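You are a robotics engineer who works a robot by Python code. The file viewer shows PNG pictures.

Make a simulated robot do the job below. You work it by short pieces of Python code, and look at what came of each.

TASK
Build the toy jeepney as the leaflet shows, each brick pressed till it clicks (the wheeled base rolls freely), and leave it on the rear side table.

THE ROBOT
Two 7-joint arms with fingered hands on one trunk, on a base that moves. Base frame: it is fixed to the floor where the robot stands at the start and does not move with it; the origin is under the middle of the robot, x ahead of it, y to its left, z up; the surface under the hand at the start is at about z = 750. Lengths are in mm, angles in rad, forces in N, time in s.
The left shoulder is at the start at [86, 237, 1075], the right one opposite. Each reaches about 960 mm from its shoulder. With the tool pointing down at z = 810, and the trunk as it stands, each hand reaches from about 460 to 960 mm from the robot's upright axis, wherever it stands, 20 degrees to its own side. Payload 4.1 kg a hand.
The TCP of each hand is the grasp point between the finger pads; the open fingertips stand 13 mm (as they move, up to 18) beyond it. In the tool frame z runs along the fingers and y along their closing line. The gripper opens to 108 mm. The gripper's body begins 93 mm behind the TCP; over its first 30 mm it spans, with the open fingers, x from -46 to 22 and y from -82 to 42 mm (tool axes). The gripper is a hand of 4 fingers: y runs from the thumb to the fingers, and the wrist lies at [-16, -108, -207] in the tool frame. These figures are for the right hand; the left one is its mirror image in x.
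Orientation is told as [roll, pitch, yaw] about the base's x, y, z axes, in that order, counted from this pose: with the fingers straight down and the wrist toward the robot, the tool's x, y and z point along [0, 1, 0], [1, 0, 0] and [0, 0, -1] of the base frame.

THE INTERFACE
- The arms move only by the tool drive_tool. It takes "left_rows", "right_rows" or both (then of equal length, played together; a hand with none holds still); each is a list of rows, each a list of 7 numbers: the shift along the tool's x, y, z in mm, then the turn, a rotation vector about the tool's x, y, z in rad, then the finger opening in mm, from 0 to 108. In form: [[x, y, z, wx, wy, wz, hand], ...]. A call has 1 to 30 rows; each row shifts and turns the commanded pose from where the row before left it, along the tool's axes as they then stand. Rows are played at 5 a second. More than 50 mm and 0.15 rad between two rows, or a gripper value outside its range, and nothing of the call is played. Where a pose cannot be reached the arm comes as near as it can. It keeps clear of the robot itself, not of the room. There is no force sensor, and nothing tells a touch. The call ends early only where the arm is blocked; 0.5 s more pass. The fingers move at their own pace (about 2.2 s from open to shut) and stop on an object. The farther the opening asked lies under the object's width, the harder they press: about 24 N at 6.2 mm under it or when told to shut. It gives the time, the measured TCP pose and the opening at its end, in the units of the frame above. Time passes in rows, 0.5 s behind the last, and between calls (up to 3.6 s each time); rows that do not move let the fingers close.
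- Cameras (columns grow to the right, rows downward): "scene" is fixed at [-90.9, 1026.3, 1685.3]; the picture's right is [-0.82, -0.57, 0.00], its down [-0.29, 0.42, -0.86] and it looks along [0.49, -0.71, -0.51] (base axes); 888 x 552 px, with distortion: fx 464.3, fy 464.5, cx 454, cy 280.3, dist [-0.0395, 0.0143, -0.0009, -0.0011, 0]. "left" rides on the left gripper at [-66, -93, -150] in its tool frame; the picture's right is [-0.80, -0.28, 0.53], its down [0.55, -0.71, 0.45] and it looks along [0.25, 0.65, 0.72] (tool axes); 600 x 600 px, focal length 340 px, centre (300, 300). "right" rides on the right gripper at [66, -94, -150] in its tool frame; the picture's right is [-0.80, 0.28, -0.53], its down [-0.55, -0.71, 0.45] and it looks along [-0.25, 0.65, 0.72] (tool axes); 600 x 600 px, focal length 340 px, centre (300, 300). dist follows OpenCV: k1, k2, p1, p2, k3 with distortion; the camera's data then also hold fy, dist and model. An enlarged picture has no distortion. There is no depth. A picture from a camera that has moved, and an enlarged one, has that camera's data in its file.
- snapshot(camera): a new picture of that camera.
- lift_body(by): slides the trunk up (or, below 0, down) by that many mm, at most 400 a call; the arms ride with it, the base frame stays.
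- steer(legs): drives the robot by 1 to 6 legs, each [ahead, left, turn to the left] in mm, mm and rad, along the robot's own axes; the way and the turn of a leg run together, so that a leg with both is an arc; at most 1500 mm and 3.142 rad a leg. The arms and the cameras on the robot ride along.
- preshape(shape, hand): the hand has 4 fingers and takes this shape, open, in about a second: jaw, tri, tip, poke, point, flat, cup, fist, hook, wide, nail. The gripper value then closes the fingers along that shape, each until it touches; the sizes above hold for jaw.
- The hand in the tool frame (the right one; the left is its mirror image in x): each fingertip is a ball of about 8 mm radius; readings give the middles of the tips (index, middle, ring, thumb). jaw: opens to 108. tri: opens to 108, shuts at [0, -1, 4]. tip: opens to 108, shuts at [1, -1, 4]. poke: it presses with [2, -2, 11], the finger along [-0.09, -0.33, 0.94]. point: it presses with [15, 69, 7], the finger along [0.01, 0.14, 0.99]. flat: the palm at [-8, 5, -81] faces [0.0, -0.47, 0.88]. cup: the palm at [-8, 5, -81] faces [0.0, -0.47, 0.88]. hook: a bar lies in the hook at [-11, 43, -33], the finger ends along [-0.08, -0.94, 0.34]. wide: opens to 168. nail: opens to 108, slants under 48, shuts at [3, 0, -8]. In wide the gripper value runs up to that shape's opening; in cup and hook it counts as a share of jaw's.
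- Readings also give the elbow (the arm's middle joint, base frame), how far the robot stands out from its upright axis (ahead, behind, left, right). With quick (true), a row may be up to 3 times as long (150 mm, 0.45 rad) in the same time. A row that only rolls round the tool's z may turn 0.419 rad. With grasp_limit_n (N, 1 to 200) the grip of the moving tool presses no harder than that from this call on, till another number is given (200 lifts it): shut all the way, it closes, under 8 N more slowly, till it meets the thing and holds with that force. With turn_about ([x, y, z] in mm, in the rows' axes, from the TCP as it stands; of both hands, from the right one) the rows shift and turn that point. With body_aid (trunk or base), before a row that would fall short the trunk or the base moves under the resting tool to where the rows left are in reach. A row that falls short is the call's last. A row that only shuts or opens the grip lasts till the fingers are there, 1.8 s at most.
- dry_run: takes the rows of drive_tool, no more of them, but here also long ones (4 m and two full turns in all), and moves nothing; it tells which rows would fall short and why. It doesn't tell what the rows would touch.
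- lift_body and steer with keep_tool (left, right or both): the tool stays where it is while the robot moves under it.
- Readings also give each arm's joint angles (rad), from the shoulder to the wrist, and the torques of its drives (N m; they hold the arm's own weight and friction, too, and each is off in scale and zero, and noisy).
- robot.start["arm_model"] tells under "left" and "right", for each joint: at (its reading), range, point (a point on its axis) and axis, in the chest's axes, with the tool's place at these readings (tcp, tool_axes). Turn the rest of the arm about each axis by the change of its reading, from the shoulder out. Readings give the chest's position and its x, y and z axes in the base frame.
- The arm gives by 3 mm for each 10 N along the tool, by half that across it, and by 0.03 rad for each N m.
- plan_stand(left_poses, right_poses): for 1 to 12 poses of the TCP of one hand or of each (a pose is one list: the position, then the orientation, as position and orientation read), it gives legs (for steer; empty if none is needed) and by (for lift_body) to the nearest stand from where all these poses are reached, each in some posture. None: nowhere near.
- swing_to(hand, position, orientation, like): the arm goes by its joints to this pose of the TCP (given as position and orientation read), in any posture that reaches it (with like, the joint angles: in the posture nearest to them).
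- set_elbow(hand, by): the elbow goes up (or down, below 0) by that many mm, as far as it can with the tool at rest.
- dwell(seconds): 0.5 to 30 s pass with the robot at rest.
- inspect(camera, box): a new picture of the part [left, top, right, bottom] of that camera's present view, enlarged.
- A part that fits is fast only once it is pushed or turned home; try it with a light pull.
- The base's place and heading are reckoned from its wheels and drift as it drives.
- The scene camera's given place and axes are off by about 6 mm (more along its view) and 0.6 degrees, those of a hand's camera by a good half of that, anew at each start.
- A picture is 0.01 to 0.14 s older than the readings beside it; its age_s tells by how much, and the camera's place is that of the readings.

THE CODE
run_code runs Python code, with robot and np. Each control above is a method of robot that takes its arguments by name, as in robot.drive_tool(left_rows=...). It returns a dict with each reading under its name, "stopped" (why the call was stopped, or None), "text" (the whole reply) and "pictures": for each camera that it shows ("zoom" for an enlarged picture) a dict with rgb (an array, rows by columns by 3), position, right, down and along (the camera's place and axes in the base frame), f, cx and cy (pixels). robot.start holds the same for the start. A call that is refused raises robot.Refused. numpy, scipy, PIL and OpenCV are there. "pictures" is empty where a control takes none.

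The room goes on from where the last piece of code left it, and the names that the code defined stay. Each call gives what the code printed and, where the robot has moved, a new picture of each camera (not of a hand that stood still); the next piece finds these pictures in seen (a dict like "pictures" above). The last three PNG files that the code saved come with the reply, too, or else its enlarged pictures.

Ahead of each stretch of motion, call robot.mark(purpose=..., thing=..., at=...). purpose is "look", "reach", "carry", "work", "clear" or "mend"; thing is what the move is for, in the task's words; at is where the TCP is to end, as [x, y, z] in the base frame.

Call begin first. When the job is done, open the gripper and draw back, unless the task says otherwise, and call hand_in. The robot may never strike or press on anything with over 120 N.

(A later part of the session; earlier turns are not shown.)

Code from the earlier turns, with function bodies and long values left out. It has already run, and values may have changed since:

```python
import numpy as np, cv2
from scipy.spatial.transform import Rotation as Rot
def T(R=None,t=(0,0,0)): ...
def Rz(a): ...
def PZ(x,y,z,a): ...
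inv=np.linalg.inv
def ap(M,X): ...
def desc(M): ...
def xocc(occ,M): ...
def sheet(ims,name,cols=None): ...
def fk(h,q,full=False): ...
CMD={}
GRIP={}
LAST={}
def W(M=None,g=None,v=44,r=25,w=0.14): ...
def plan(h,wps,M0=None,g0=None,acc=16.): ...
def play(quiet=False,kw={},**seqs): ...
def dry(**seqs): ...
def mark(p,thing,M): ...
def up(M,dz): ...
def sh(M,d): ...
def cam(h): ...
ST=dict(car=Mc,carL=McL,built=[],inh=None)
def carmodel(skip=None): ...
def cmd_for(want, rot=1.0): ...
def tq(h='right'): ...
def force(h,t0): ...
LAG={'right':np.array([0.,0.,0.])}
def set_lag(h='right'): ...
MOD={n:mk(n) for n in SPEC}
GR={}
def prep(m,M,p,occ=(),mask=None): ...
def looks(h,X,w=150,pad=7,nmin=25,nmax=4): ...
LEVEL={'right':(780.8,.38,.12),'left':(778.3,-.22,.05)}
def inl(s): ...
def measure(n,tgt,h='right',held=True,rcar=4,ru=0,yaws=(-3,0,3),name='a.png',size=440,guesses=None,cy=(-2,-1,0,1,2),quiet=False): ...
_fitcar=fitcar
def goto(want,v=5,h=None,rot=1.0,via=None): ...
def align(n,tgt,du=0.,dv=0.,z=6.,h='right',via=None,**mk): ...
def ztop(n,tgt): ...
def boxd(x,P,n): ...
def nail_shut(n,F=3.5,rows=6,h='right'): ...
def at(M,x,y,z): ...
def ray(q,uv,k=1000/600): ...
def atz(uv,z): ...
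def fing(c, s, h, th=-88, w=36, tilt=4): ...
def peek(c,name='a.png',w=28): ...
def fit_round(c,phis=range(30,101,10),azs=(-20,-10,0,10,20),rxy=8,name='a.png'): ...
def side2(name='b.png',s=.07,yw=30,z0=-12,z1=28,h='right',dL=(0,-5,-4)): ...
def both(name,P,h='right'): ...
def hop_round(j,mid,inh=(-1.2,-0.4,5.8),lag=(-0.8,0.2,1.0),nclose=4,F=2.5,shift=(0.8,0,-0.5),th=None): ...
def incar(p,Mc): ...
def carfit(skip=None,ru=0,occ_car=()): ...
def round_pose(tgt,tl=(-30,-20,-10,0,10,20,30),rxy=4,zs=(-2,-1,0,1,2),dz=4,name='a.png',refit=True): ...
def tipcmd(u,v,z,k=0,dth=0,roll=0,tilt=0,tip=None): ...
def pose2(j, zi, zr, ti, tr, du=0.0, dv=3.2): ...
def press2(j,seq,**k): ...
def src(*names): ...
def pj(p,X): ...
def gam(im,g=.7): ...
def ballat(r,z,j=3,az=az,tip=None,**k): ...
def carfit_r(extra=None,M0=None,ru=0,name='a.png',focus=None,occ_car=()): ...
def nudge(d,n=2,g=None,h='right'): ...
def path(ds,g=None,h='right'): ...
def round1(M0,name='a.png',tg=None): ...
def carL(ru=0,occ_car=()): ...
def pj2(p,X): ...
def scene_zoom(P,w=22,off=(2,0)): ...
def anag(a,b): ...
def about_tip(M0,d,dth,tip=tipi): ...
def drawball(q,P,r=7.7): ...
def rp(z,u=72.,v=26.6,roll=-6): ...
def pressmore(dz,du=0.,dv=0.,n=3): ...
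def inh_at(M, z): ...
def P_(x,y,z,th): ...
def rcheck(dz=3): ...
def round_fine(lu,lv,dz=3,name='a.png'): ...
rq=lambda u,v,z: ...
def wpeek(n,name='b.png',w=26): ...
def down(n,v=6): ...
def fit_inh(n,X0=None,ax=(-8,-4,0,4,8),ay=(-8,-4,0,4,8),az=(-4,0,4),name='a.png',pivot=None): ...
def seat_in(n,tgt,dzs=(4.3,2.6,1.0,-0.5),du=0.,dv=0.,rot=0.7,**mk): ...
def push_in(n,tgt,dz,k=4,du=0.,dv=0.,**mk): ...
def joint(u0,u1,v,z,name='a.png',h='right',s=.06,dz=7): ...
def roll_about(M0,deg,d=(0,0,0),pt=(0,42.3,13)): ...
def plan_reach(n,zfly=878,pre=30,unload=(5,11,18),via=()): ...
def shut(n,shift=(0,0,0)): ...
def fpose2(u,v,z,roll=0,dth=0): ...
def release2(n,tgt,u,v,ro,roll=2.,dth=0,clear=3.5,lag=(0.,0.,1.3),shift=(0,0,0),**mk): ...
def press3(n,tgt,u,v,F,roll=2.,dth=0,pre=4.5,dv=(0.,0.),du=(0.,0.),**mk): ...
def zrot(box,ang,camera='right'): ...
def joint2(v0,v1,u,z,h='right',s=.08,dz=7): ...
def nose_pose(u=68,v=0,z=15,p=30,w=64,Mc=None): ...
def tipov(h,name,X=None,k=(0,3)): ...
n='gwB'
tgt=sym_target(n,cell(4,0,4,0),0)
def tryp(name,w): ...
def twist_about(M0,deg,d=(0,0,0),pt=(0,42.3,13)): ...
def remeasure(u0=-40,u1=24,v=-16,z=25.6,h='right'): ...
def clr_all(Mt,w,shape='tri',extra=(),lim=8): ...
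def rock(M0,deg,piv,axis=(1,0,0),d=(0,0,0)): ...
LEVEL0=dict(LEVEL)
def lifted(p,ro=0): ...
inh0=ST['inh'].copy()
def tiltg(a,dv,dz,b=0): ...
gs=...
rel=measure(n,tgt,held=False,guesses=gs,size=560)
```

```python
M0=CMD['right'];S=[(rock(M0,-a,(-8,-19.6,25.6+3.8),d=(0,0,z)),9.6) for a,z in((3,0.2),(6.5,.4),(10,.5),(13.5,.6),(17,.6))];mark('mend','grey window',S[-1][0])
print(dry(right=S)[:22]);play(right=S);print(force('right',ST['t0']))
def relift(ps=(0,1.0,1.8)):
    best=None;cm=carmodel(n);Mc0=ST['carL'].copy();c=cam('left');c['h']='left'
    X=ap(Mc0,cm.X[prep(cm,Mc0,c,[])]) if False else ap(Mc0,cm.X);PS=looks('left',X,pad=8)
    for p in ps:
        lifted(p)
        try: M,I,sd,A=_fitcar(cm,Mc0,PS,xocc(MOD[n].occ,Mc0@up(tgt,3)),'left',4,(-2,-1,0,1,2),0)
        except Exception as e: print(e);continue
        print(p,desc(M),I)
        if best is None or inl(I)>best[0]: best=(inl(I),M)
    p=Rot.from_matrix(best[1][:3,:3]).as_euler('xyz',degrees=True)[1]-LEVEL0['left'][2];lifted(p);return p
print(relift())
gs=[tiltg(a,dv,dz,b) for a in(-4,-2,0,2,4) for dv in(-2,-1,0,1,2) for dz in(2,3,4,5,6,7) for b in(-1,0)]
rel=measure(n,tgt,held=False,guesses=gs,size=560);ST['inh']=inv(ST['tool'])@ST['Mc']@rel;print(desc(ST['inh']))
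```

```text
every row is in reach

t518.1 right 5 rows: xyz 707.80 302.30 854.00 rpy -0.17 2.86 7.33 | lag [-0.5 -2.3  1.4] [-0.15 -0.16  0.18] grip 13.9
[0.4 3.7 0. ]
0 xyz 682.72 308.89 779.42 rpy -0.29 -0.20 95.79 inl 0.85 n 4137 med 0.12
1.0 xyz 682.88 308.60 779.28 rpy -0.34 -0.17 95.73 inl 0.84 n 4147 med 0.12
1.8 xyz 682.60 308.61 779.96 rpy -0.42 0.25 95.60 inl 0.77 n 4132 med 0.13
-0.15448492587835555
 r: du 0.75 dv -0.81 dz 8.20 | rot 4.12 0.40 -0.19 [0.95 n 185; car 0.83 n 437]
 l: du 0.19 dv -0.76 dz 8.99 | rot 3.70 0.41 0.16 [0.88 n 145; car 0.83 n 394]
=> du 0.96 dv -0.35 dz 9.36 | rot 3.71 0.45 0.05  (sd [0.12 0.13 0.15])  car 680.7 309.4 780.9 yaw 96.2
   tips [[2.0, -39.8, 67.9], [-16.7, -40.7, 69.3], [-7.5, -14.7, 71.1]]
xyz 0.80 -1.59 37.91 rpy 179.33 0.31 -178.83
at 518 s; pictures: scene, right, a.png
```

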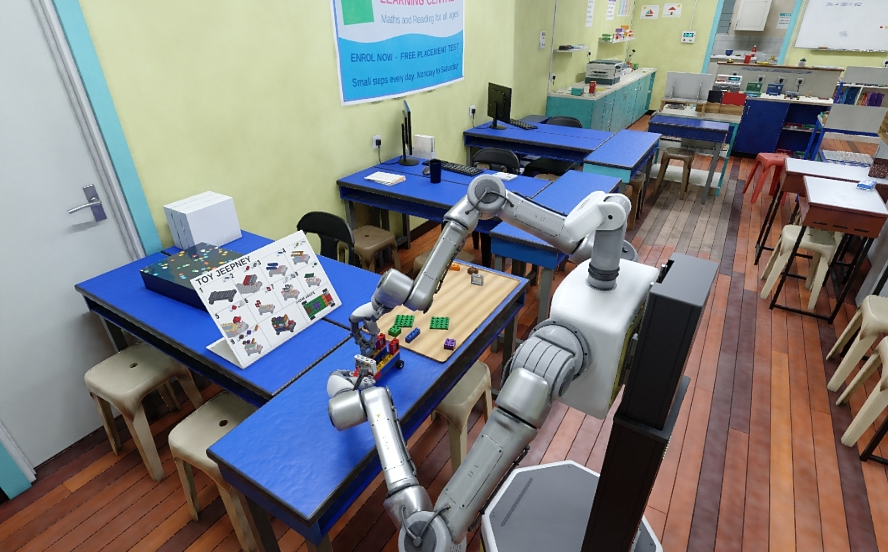

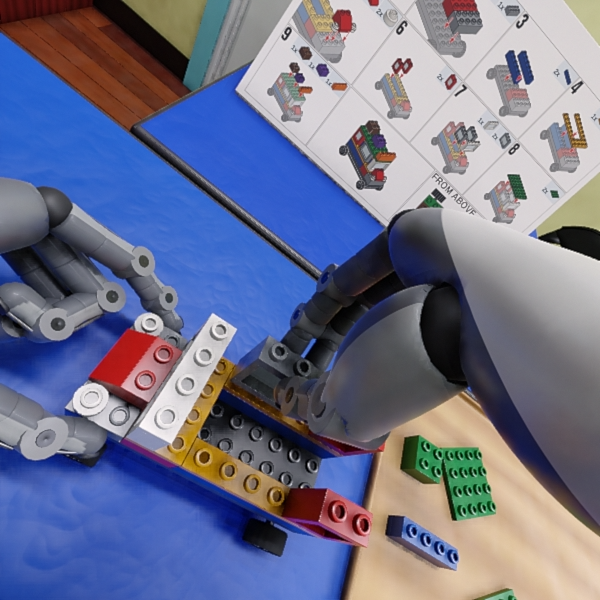

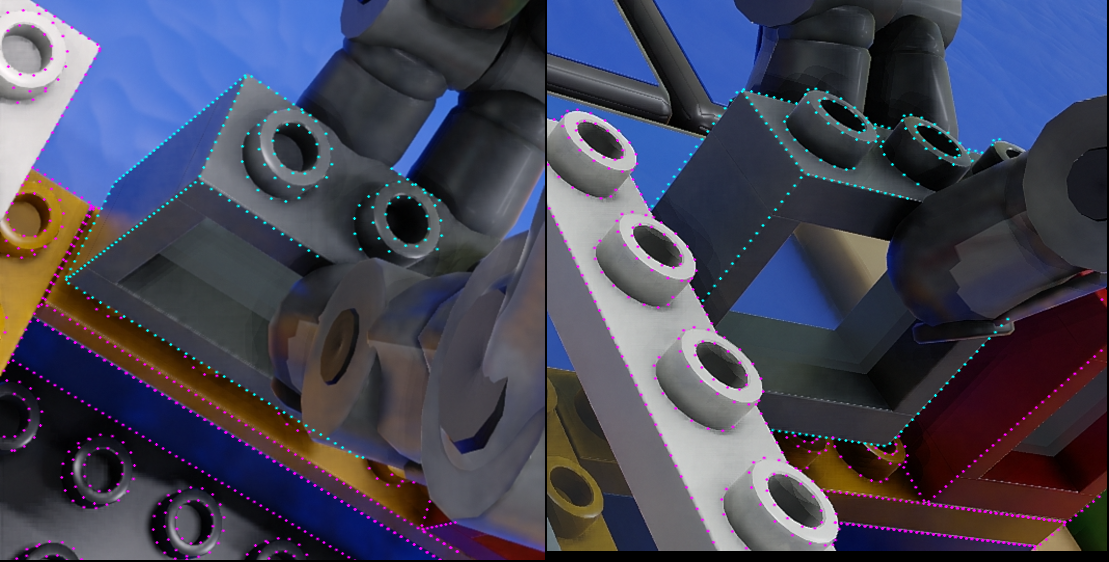

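```python
LEVEL.update(LEVEL0);set_lag();ST['h']='right'
print(align(n,tgt,0,0,5.8,size=560))
```

```text
t519.0 right 2 rows: xyz 704.10 302.20 851.90 rpy 0.29 -0.46 7.28 | lag [-1.6 -0.9  2.7] [-0.11  0.24  0.15] grip 14.4
 r: du 1.15 dv 2.08 dz 5.72 | rot 1.34 -0.93 0.47 [0.90 n 202; car 0.82 n 425]
 l: du 1.66 dv 3.12 dz 6.69 | rot 0.75 0.13 0.12 [0.81 n 140; car 0.84 n 432]
=> du 1.01 dv 2.20 dz 5.93 | rot 1.05 -0.54 0.29  (sd [0.14 0.14 0.17])  car 680.1 310.1 782.5 yaw 95.9
   in hand xyz 1.68 -2.57 37.59 rpy 178.66 -0.43 -178.79
False
at 519 s; pictures: scene, right, a.png
```

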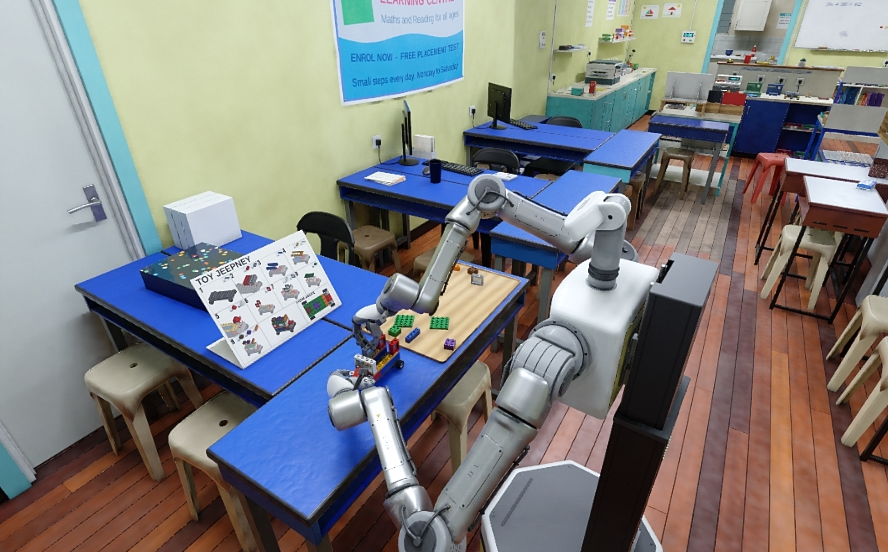

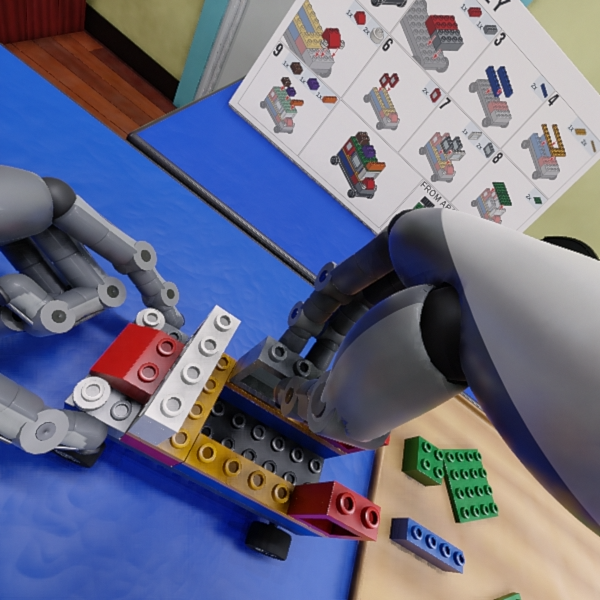

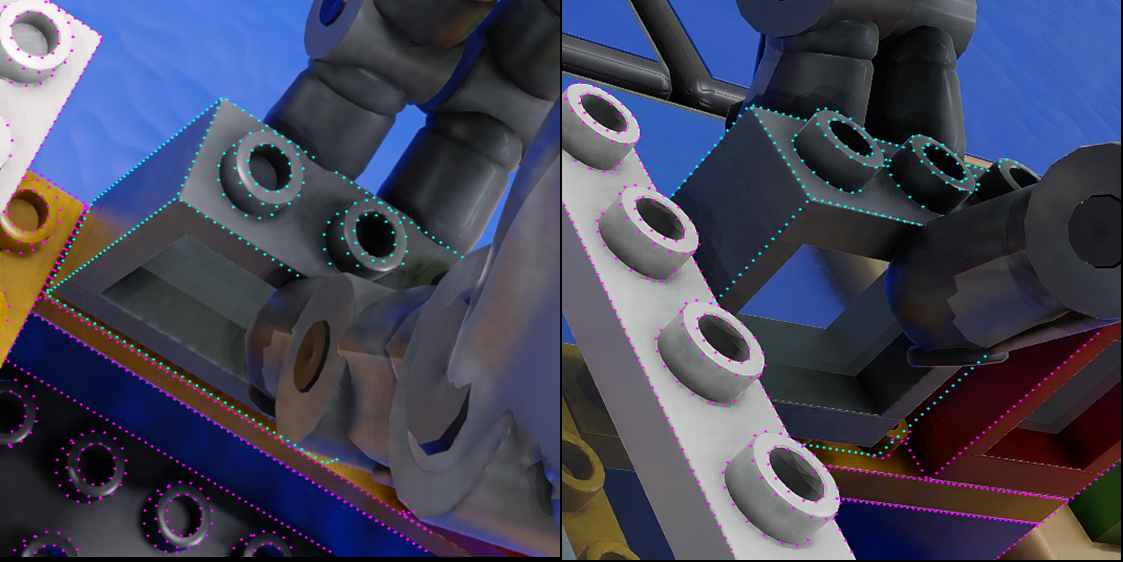

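```python
inh0=T(Rot.from_euler('xyz',[179.33,0.31,-178.83],degrees=True).as_matrix(),[0.80,-1.59,37.91])
def mheld(inh,rr=(-1,0,1),aa=(-2,0,2),zz=(-.5,.5),**mk):
    r0=inv(ST['car'])@cam('right')['tool']@inh;gs=[r0]
    for a in aa:
        for dv in rr:
            for dz in zz:
                M=r0.copy();M[:3,:3]=Rot.from_euler('x',a,degrees=True).as_matrix()@M[:3,:3];gs.append(sh(M,(0,dv+np.radians(a)*GR[n]['z']*.9,dz)))
    rel=measure(n,tgt,held=False,guesses=gs,size=560,**mk);ST['inh']=inv(ST['tool'])@ST['Mc']@rel;print('   in hand',desc(ST['inh']));return rel
rel=mheld(inh0);set_lag()
```

```text
r: du 0.60 dv 0.48 dz 4.44 | rot 0.26 -0.68 1.15 [0.94 n 189; car 0.84 n 431]
 l: du 0.20 dv 0.69 dz 5.36 | rot 0.15 -0.62 1.48 [0.92 n 136; car 0.85 n 431]
=> du 0.87 dv 1.05 dz 5.70 | rot -0.05 -0.60 1.37  (sd [0.14 0.14 0.16])  car 680.0 310.1 782.5 yaw 95.9
   tips [[2.0, -37.5, 66.2], [-17.6, -37.0, 66.5], [-8.5, -10.8, 66.8]]
   in hand xyz 1.48 -1.36 37.94 rpy 179.53 -0.46 -179.85
at 519 s; pictures: a.png
```

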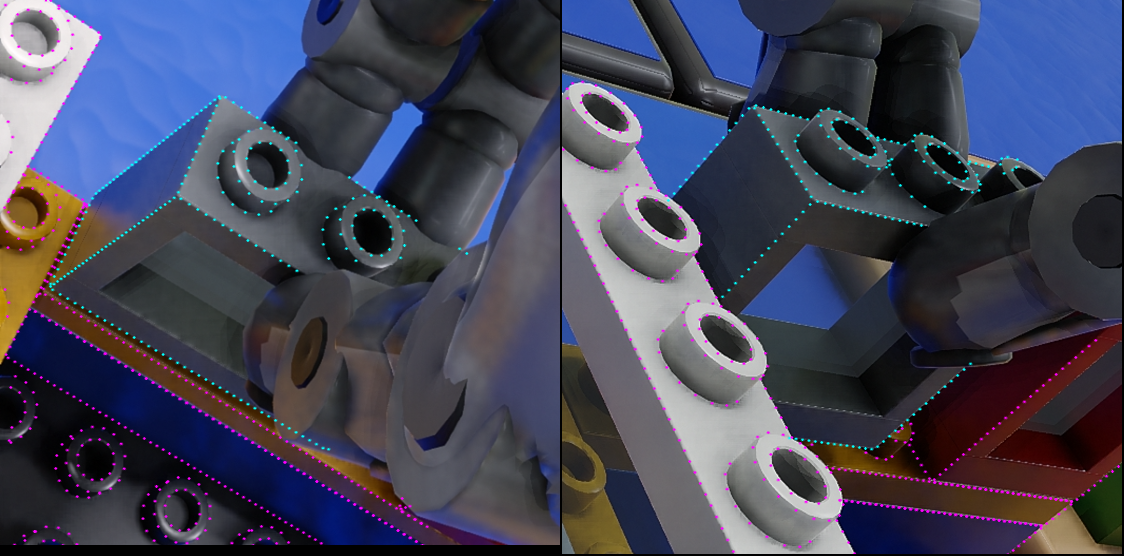

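```python
mark('carry','grey window',cmd_for(up(tgt,3.6)))
goto(sh(tgt,(0.2,0.3,5.0)),v=6);rel=mheld(ST['inh']);set_lag()
```

```text
t520.0 right 2 rows: xyz 704.90 302.20 849.80 rpy -0.40 -0.69 6.02 | lag [-1.6 -0.7  1.3] [-0.17 -0.06  0.25] grip 15.3
 r: du -0.39 dv -0.91 dz 3.59 | rot 0.74 -0.08 -0.66 [0.93 n 191; car 0.83 n 413]
 l: du -0.66 dv -0.68 dz 4.53 | rot 0.42 -0.04 -0.34 [0.90 n 136; car 0.83 n 431]
=> du -0.12 dv -0.38 dz 4.79 | rot 0.37 -0.02 -0.48  (sd [0.13 0.14 0.16])  car 679.0 309.0 782.1 yaw 95.9
   tips [[1.0, -39.3, 64.9], [-18.6, -38.4, 65.4], [-8.8, -12.4, 65.6]]
   in hand xyz 1.35 -1.48 37.62 rpy 179.26 -0.30 -179.42
at 520 s; pictures: scene, a.png
```

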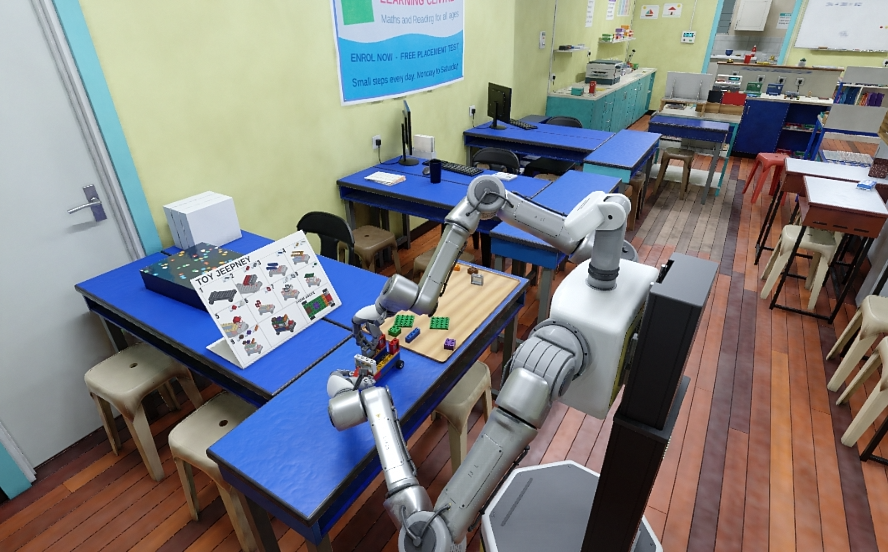

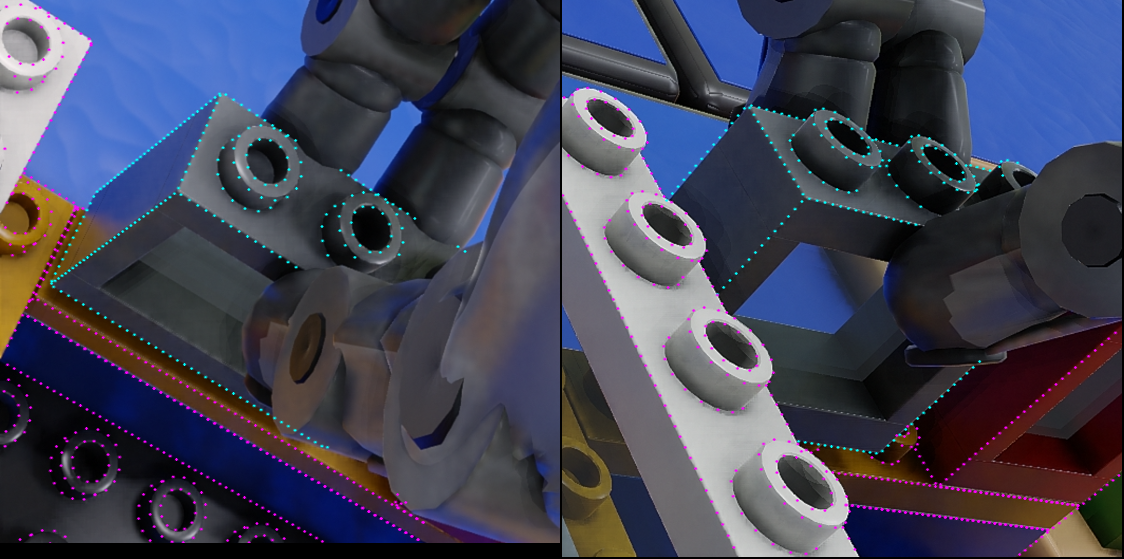

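```python
S=[(cmd_for(sh(tgt,(0,-0.1,z)),0.5),GRIP['right']) for z in(3.9,3.0,1.8,0.4,-1.0)];mark('work','grey window',S[-1][0]);ST['t0']=tq().copy()
play(right=S);print('   force',force('right',ST['t0']));rel=mheld(ST['inh'],zz=(0,1,2,3))
```

```text
t521.5 right 5 rows: xyz 703.90 300.80 847.60 rpy -0.17 -0.74 6.02 | lag [-2.2 -2.2  4.8] [0.05 0.1  0.01] grip 15.1
   force [-0.5  1.1  5.8]
 r: du -0.33 dv -0.81 dz 1.70 | rot 0.13 -0.18 -1.03 [0.92 n 191; car 0.84 n 409]
 l: du -0.61 dv -0.51 dz 2.70 | rot -0.02 -0.02 -0.66 [0.95 n 129; car 0.85 n 436]
=> du -0.06 dv -0.24 dz 2.96 | rot -0.19 -0.06 -0.83  (sd [0.13 0.14 0.16])  car 680.0 309.0 781.7 yaw 96.1
   tips [[1.2, -38.8, 61.7], [-18.5, -37.8, 63.2], [-8.7, -11.9, 63.2]]
   in hand xyz 1.24 -1.40 37.18 rpy 179.23 -0.17 -179.20
at 522 s; pictures: scene, a.png
```

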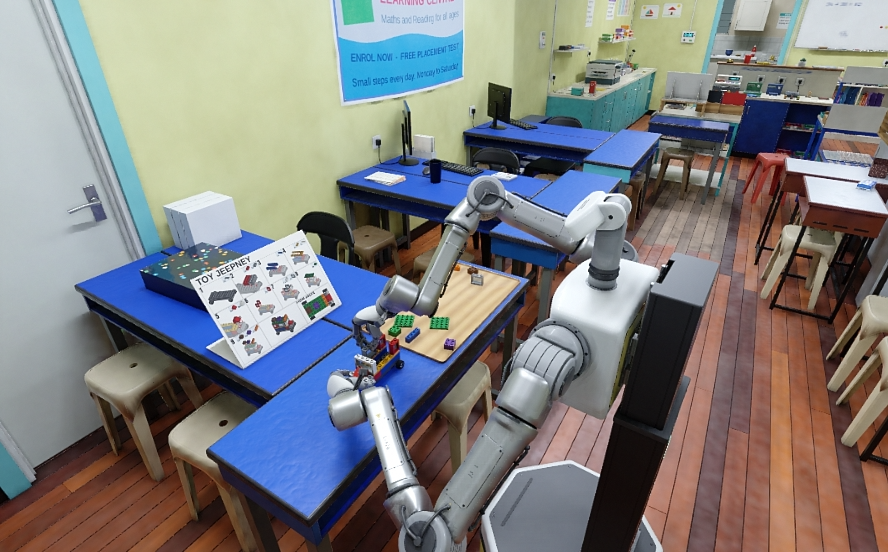

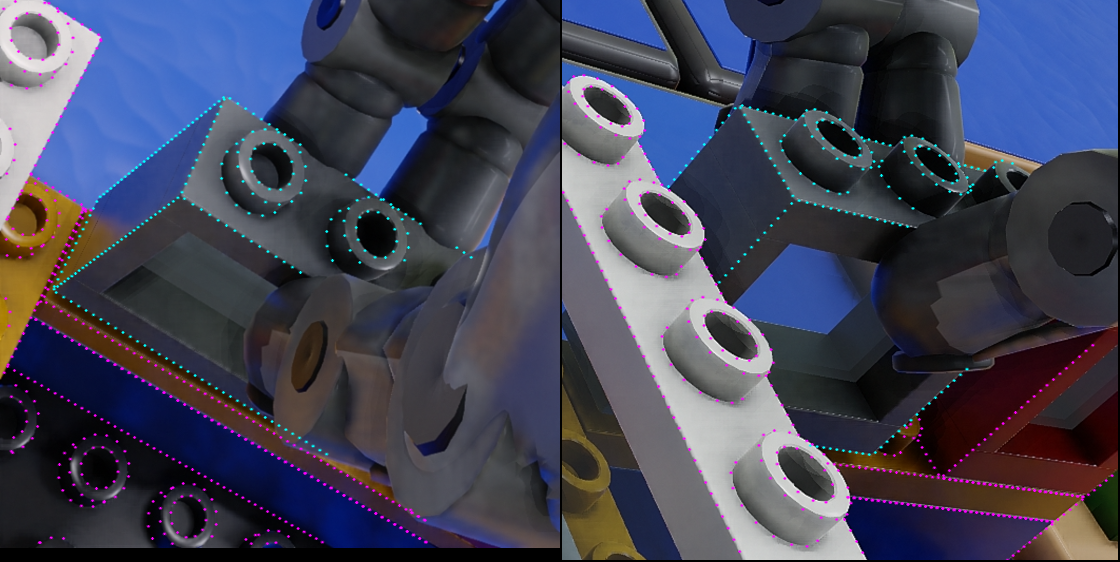

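```python
M0=CMD['right'];g=GRIP['right'];mark('work','grey window',M0)
S=[(twist_about(M0,0.6,(0,0,1.6),pt=(0,0,4)),g),(twist_about(M0,1.3,(0,0,2.2),pt=(0,0,4)),g),(twist_about(M0,1.3,(0,0,0.4),pt=(0,0,4)),g)]
play(right=S);print('   force',force('right',ST['t0']));rel=mheld(ST['inh'])
```

```text
t522.6 right 3 rows: xyz 704.10 300.80 847.70 rpy -0.23 -0.92 7.51 | lag [-2.  -2.2  4.5] [ 0.01 -0.08  0.2 ] grip 13.8
   force [-2.   0.9  5.1]
 r: du -0.30 dv -0.72 dz 1.67 | rot 0.30 -0.31 -0.92 [0.95 n 189; car 0.83 n 411]
 l: du -0.68 dv -0.61 dz 2.45 | rot 0.12 -0.21 -0.76 [0.92 n 130; car 0.85 n 435]
=> du -0.07 dv -0.23 dz 2.75 | rot 0.04 -0.24 -0.79  (sd [0.13 0.14 0.17])  car 680.6 308.5 782.0 yaw 96.1
   tips [[-0.6, -38.7, 62.7], [-19.1, -38.6, 63.2], [-9.0, -12.1, 63.4]]
   in hand xyz 1.23 -1.66 37.54 rpy 178.89 -0.34 -177.86
at 523 s; pictures: scene, a.png
```

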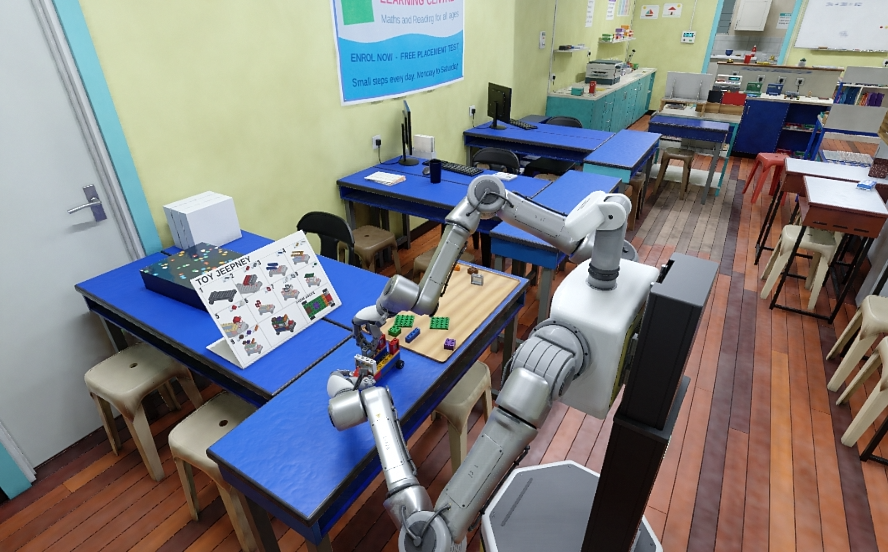

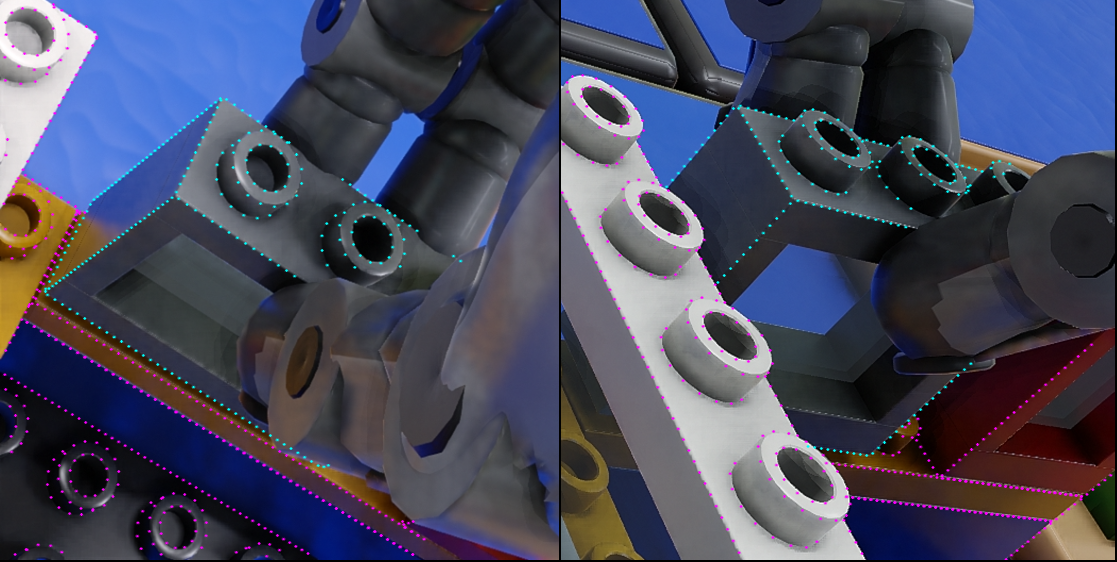

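```python
M0=CMD['right'];g=GRIP['right'];mark('work','grey window',M0)
S=[(twist_about(M0,2,(0,0,0),pt=(0,0,4)),g),(twist_about(M0,4,(0,0,-0.6),pt=(0,0,4)),g)]
play(right=S);print('   force',force('right',ST['t0']))
gs=[PZ(0,0,0,0)@sh(tiltg(a,dv,dz),(0,0,0))@Rz(y) for a in(-2,0,2) for dv in(-.7,-.2,.3) for dz in(2,2.7,3.4) for y in(-.8,0,.8)]
rel=measure(n,tgt,held=False,guesses=gs,size=560);ST['inh']=inv(ST['tool'])@ST['Mc']@rel;print('   in hand',desc(ST['inh']))
```

```text
t523.6 right 2 rows: xyz 706.50 302.80 847.30 rpy -0.40 -0.97 11.06 | lag [ 0.4 -0.2  4.7] [-0.14 -0.17 -0.25] grip 15.3
   force [-1.4  2.1  3.9]
Traceback (most recent call last):
  File "code316", line 4, in <module>
    gs=[PZ(0,0,0,0)@sh(tiltg(a,dv,dz),(0,0,0))@Rz(y) for a in(-2,0,2) for dv in(-.7,-.2,.3) for dz in(2,2.7,3.4) for y in(-.8,0,.8)]
        ~~~~~~~~~~~~~~~~~~~~~~~~~~~~~~~~~~~~~~^~~~~~
ValueError: matmul: Input operand 1 has a mismatch in its core dimension 0, with gufunc signature (n?,k),(k,m?)->(n?,m?) (size 3 is different from 4)
at 524 s; pictures: scene, right
```

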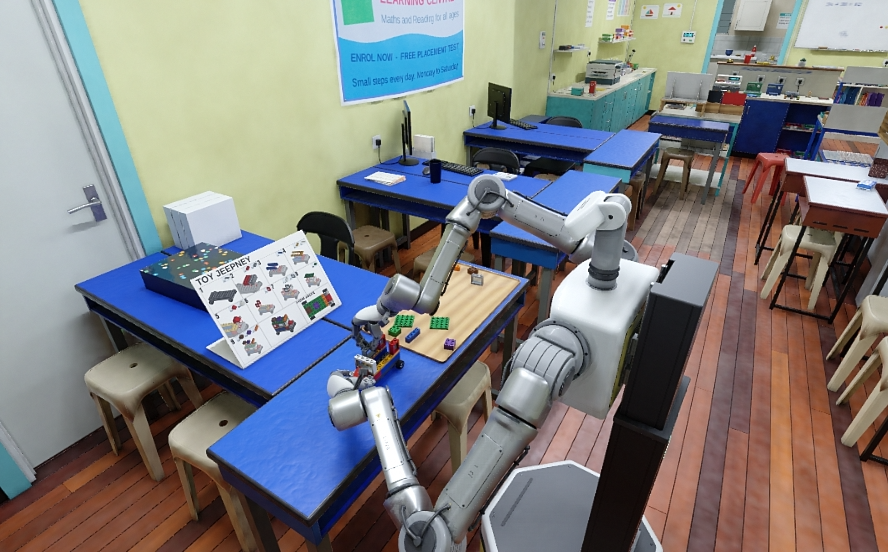

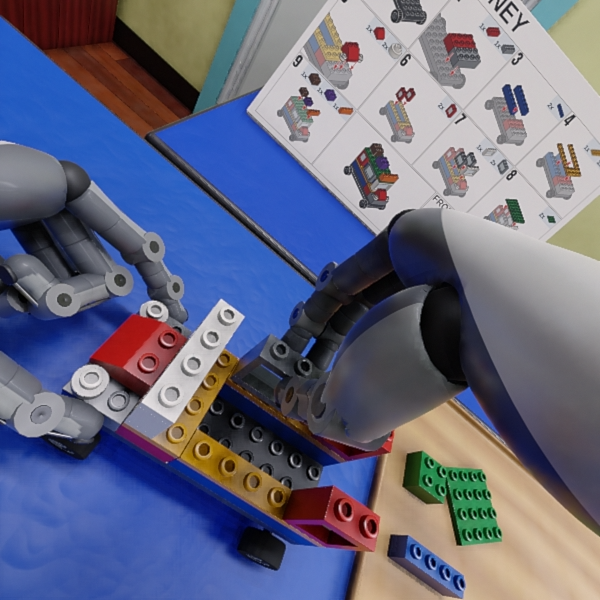

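```python
def gset(aa=(-2,0,2),dvs=(-.7,-.2,.3),dzs=(2,2.7,3.4),ys=(-.8,0,.8),bb=(0,)):
    return [tiltg(a,dv,dz,b)@PZ(0,0,0,y) for a in aa for dv in dvs for dz in dzs for y in ys for b in bb]
rel=measure(n,tgt,held=False,guesses=gset(),size=560);ST['inh']=inv(ST['tool'])@ST['Mc']@rel;print('   in hand',desc(ST['inh']))
```

```text
r: du -0.15 dv -0.72 dz 1.57 | rot 0.60 -0.20 1.64 [0.97 n 189; car 0.81 n 427]
 l: du -0.38 dv -0.42 dz 2.39 | rot 0.43 0.01 1.94 [0.92 n 133; car 0.84 n 431]
=> du 0.00 dv -0.27 dz 2.53 | rot 0.32 -0.08 1.76  (sd [0.13 0.14 0.16])  car 680.3 308.9 780.8 yaw 96.3
   tips [[0.5, -37.6, 62.5], [-17.7, -39.4, 62.4], [-9.8, -12.4, 62.6]]
   in hand xyz 1.37 -1.86 37.03 rpy 178.57 -0.18 -176.82
at 524 s; pictures: a.png
```

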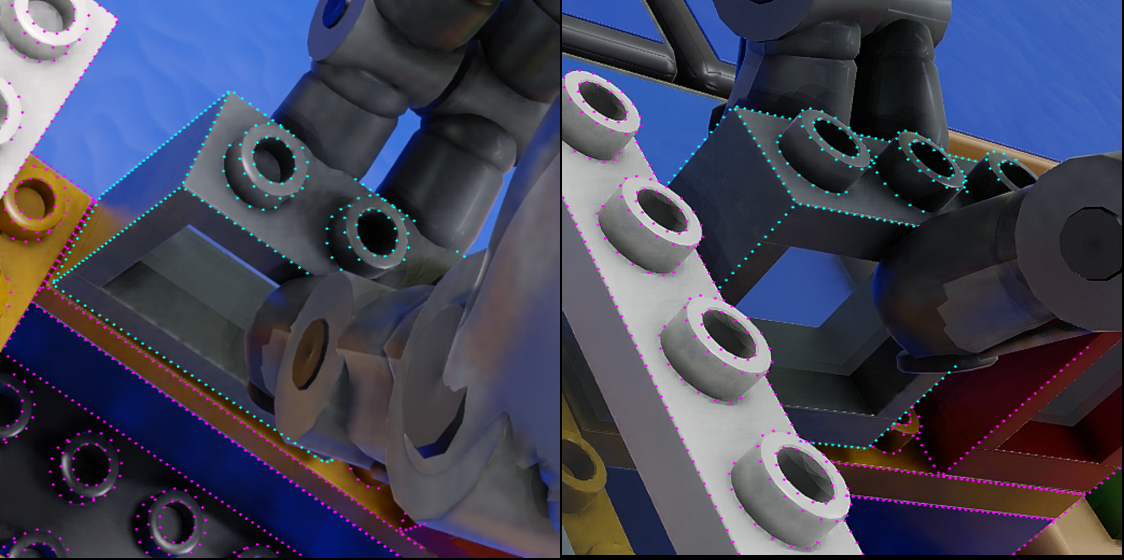

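```python
M0=CMD['right'];g=GRIP['right'];mark('work','grey window',M0)
S=[(twist_about(M0,a,(0,0,0),pt=(0,0,4)),g) for a in(-2.5,-4.5,-5.5)]
play(right=S);print('   force',force('right',ST['t0']))
rel=measure(n,tgt,held=False,guesses=gset(ys=(-.8,0,.8,1.6)),size=560);ST['inh']=inv(ST['tool'])@ST['Mc']@rel;print('   in hand',desc(ST['inh']))
```

```text
t524.7 right 3 rows: xyz 706.80 303.00 847.40 rpy -0.40 -1.03 6.30 | lag [0.7 0.  4.8] [-0.15 -0.21  0.5 ] grip 14.8
   force [-3.4 -0.9  5. ]
 r: du -0.39 dv -0.88 dz 1.23 | rot 0.42 -0.07 1.60 [0.92 n 189; car 0.85 n 425]
 l: du -0.76 dv -0.69 dz 2.18 | rot 0.32 -0.01 1.93 [0.92 n 128; car 0.85 n 434]
=> du -0.08 dv -0.30 dz 2.53 | rot 0.12 0.00 1.80  (sd [0.14 0.14 0.17])  car 680.7 309.3 782.7 yaw 96.0
   tips [[0.7, -39.2, 62.3], [-19.0, -38.2, 62.6], [-8.8, -12.6, 62.5]]
   in hand xyz 1.33 -2.22 36.94 rpy 178.61 -0.36 178.47
at 525 s; pictures: scene, right, a.png
```

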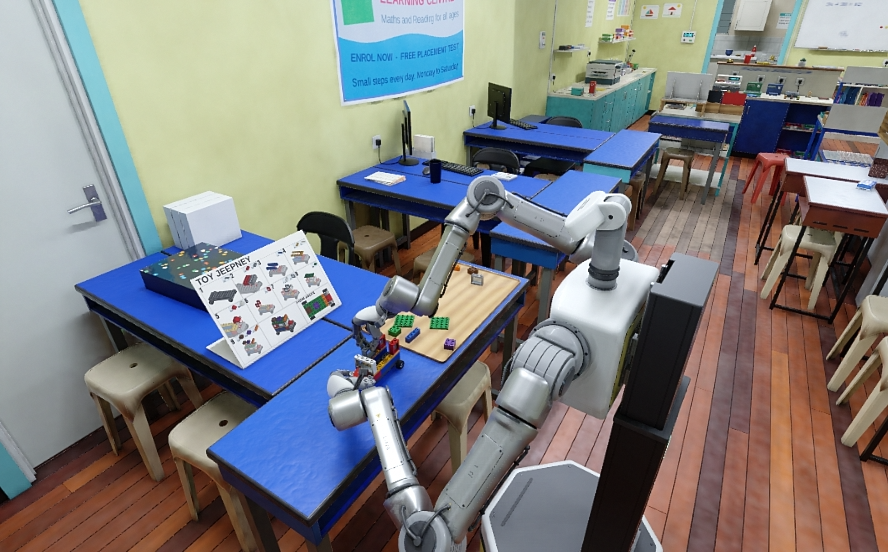

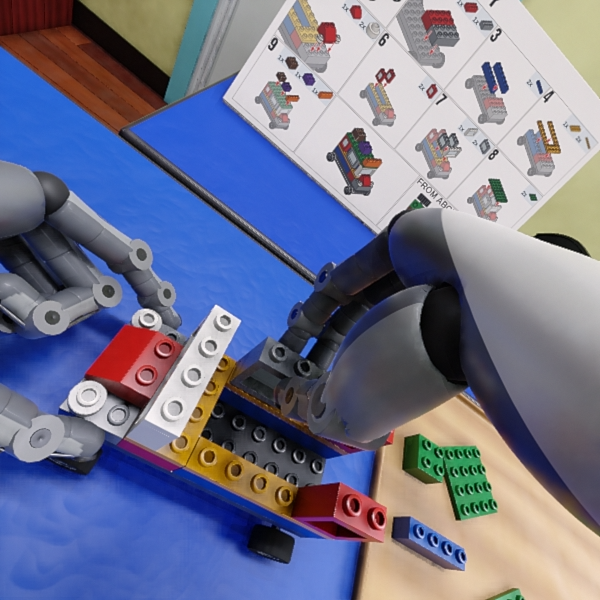

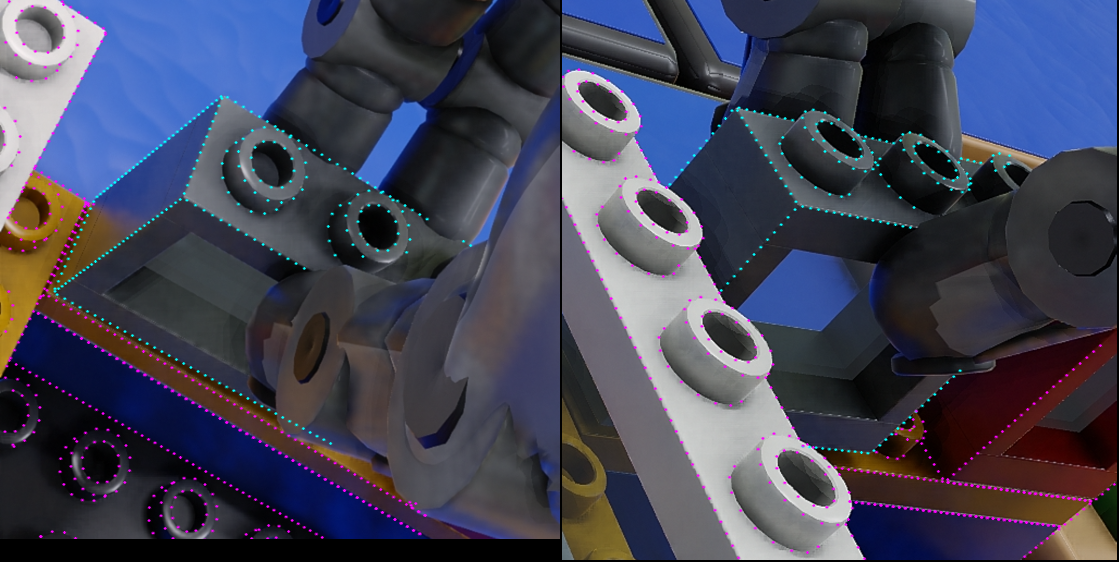

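```python
M0=CMD['right'];g=GRIP['right']
S=[(twist_about(M0,a,(0,0,0),pt=(0,0,4)),g) for a in(-1.0,-1.9)]
play(right=S);print('   force',force('right',ST['t0']))
rel=measure(n,tgt,held=False,guesses=gset(ys=(-.8,0,.8,1.6)),size=560);ST['inh']=inv(ST['tool'])@ST['Mc']@rel;print('   in hand',desc(ST['inh']))
```

```text
t525.6 right 2 rows: xyz 706.50 302.50 847.10 rpy -0.40 -1.09 4.35 | lag [ 0.4 -0.5  4.5] [-0.15 -0.27  0.45] grip 15.4
   force [-2.2  0.3  4.9]
 r: du -0.37 dv -0.83 dz 0.99 | rot 0.23 -0.69 -0.72 [0.93 n 191; car 0.84 n 404]
 l: du -0.90 dv -0.76 dz 1.81 | rot -0.06 -0.67 -0.45 [0.87 n 127; car 0.84 n 434]
=> du -0.07 dv -0.27 dz 2.24 | rot -0.15 -0.63 -0.53  (sd [0.14 0.14 0.18])  car 680.2 308.7 782.2 yaw 95.9
   tips [[-1.1, -39.4, 62.3], [-19.4, -37.6, 62.3], [-8.4, -12.3, 62.4]]
   in hand xyz 1.38 -1.83 37.03 rpy 179.14 -0.99 179.05
at 526 s; pictures: scene, a.png
```

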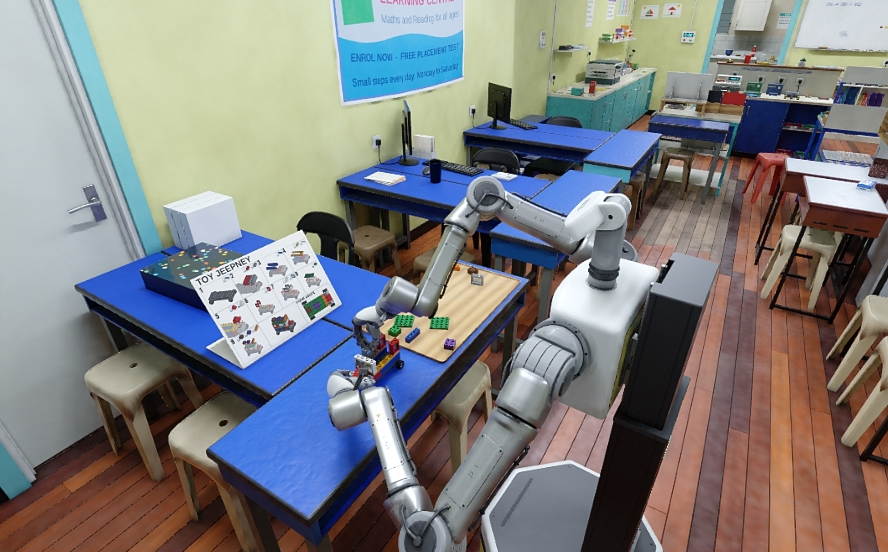

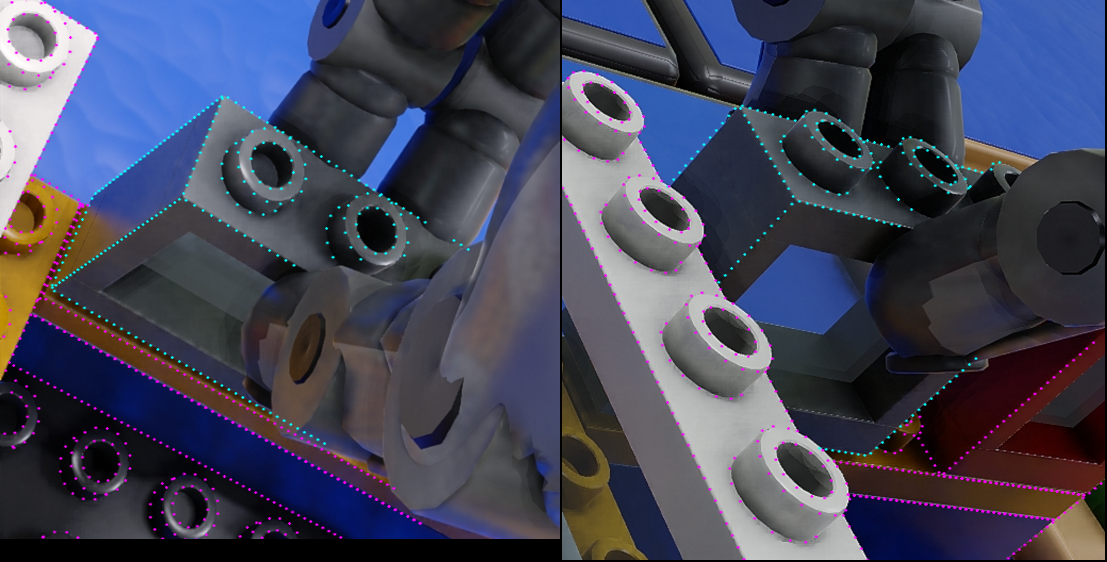

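```python
def release3(n,tgt,u,v,ro,roll=0.,dth=0,clear=3.0,dz=2.4,lag=(0.,-0.5,1.4),tw=0.,gs=None,**mk):
    LAG['right']=np.array(lag,float);M0=CMD['right'];g0=LAST['right_gripper_width']
    A=fpose2(u,v,ztop(n,tgt)+dz+clear,roll,dth);mark('work',GR[n]['name'],A);Ma=twist_about(M0,tw,pt=(0,0,4));M1=up(Ma,2.5)
    s=[(up(Ma,1.8),min(g0+3,ro)),(M1,ro),(M1,ro)]
    s+=plan('right',[W(up(M1,A[2,3]+4-M1[2,3]),ro,v=12,r=3),W(up(A,2),70,v=14,r=0),W(A,70,v=5)],M0=s[-1][0],g0=ro)+[(A,70)]
    play(right=s,kw=dict(grasp_limit_n=200));ST['t0']=tq().copy()
    rel=measure(n,tgt,held=False,guesses=gs or gset(aa=(-6,-3,0,3,6),dvs=(-.6,0),dzs=(1.6,2.3,3.),ys=(-.6,.6)),size=560,**mk);set_lag();return rel
def force2(t0,pt=(0,43,12),h='right'):
    C=T(np.array(LAST['chest axes']).T,LAST['chest position'])
    E,ax,p_=fk(h,LAST[h+'_joint angles'],True);J=np.cross(ax,ap(E,np.array(pt,float))-p_)/1000
    return np.round(-C[:3,:3]@np.linalg.lstsq(J,tq(h)-t0,rcond=None)[0],1)
rel=release3(n,tgt,-14.5,-21.0,27,tw=1.4)
```

```text
t529.0 right 11 rows: xyz 659.60 291.30 868.40 rpy -0.11 0.06 5.90 | lag [-0.9 -1.2  0.4] [-0.12  0.05  0.  ] grip 71.1
 r: du -0.23 dv -1.24 dz 0.87 | rot -1.16 -0.78 -0.54 [0.96 n 246; car 0.85 n 454]
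 l: du -0.98 dv -0.86 dz 1.75 | rot -1.27 -0.66 -0.54 [0.88 n 180; car 0.85 n 444]
=> du 0.06 dv -0.35 dz 2.23 | rot -1.43 -0.77 -0.32  (sd [0.12 0.14 0.14])  car 680.3 308.8 782.0 yaw 96.0
   tips [[-4.3, -19.3, 82.4], [-23.5, -20.0, 83.5], [-19.2, 65.3, 84.0]]
at 529 s; pictures: scene, right, a.png
```

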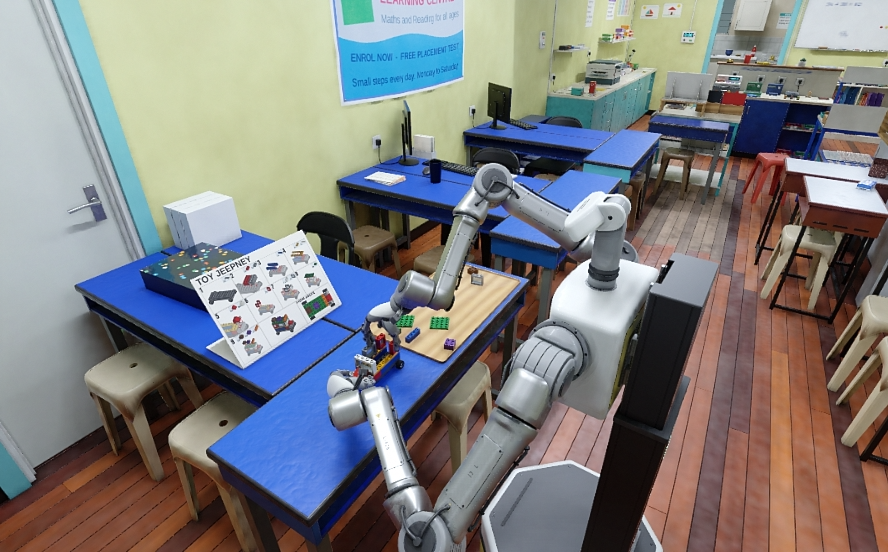

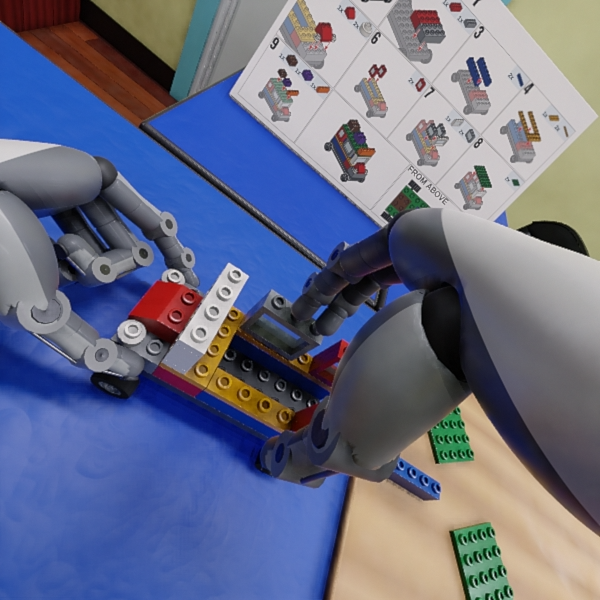

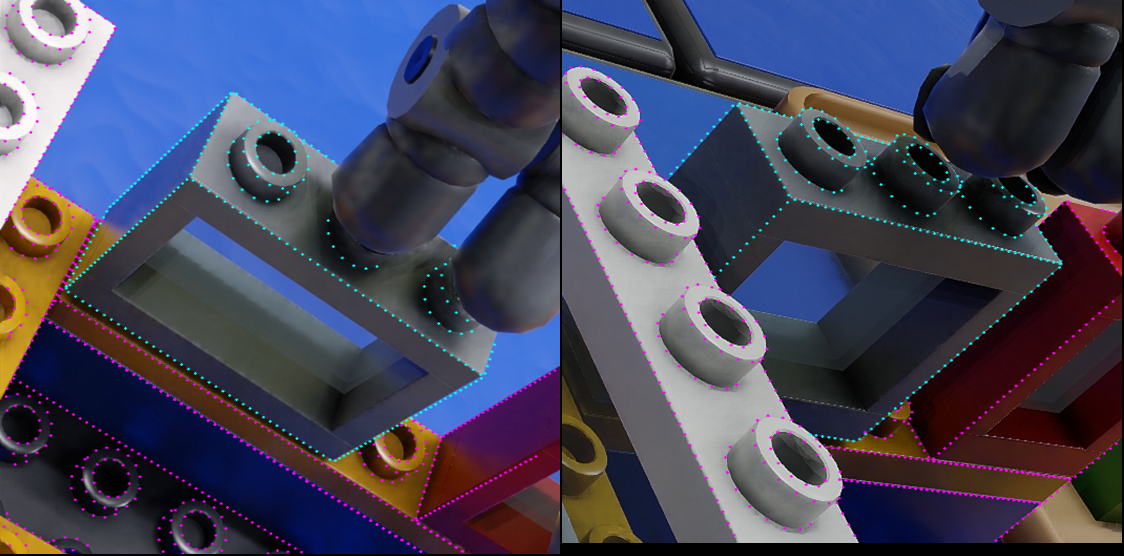

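```python
rel=press3(n,tgt,-14.5,-20.4,21,roll=-0.5,dv=(0,0.3),pre=3.5);print(force2(ST['t0']));a,b=joint(-40,24,-16,25.6);sheet([a],'b.png')
```

```text
t530.7 right 6 rows: xyz 659.80 292.20 860.40 rpy -0.06 -1.55 6.47 | lag [-0.5 -0.3  8.2] [ 0.61 -1.49  0.46] grip 71.5
   force [-0.8  5.4 13.7]
 r: du -0.31 dv -1.34 dz -1.15 | rot 1.64 0.12 -0.60 [0.96 n 183; car 0.85 n 427]
 l: du -1.59 dv -1.30 dz -0.70 | rot 1.63 0.28 -0.81 [0.90 n 145; car 0.85 n 443]
=> du 0.08 dv -0.23 dz 0.03 | rot 1.77 -0.04 -0.28  (sd [0.16 0.27 0.16])  car 679.5 308.8 780.8 yaw 96.1
   tips [[-5.3, -23.3, 76.2], [-23.8, -21.0, 77.0], [-19.1, 63.3, 74.8]]
[-1.2  4.8 13.1]
at 531 s; pictures: scene, right, a.png, b.png
```

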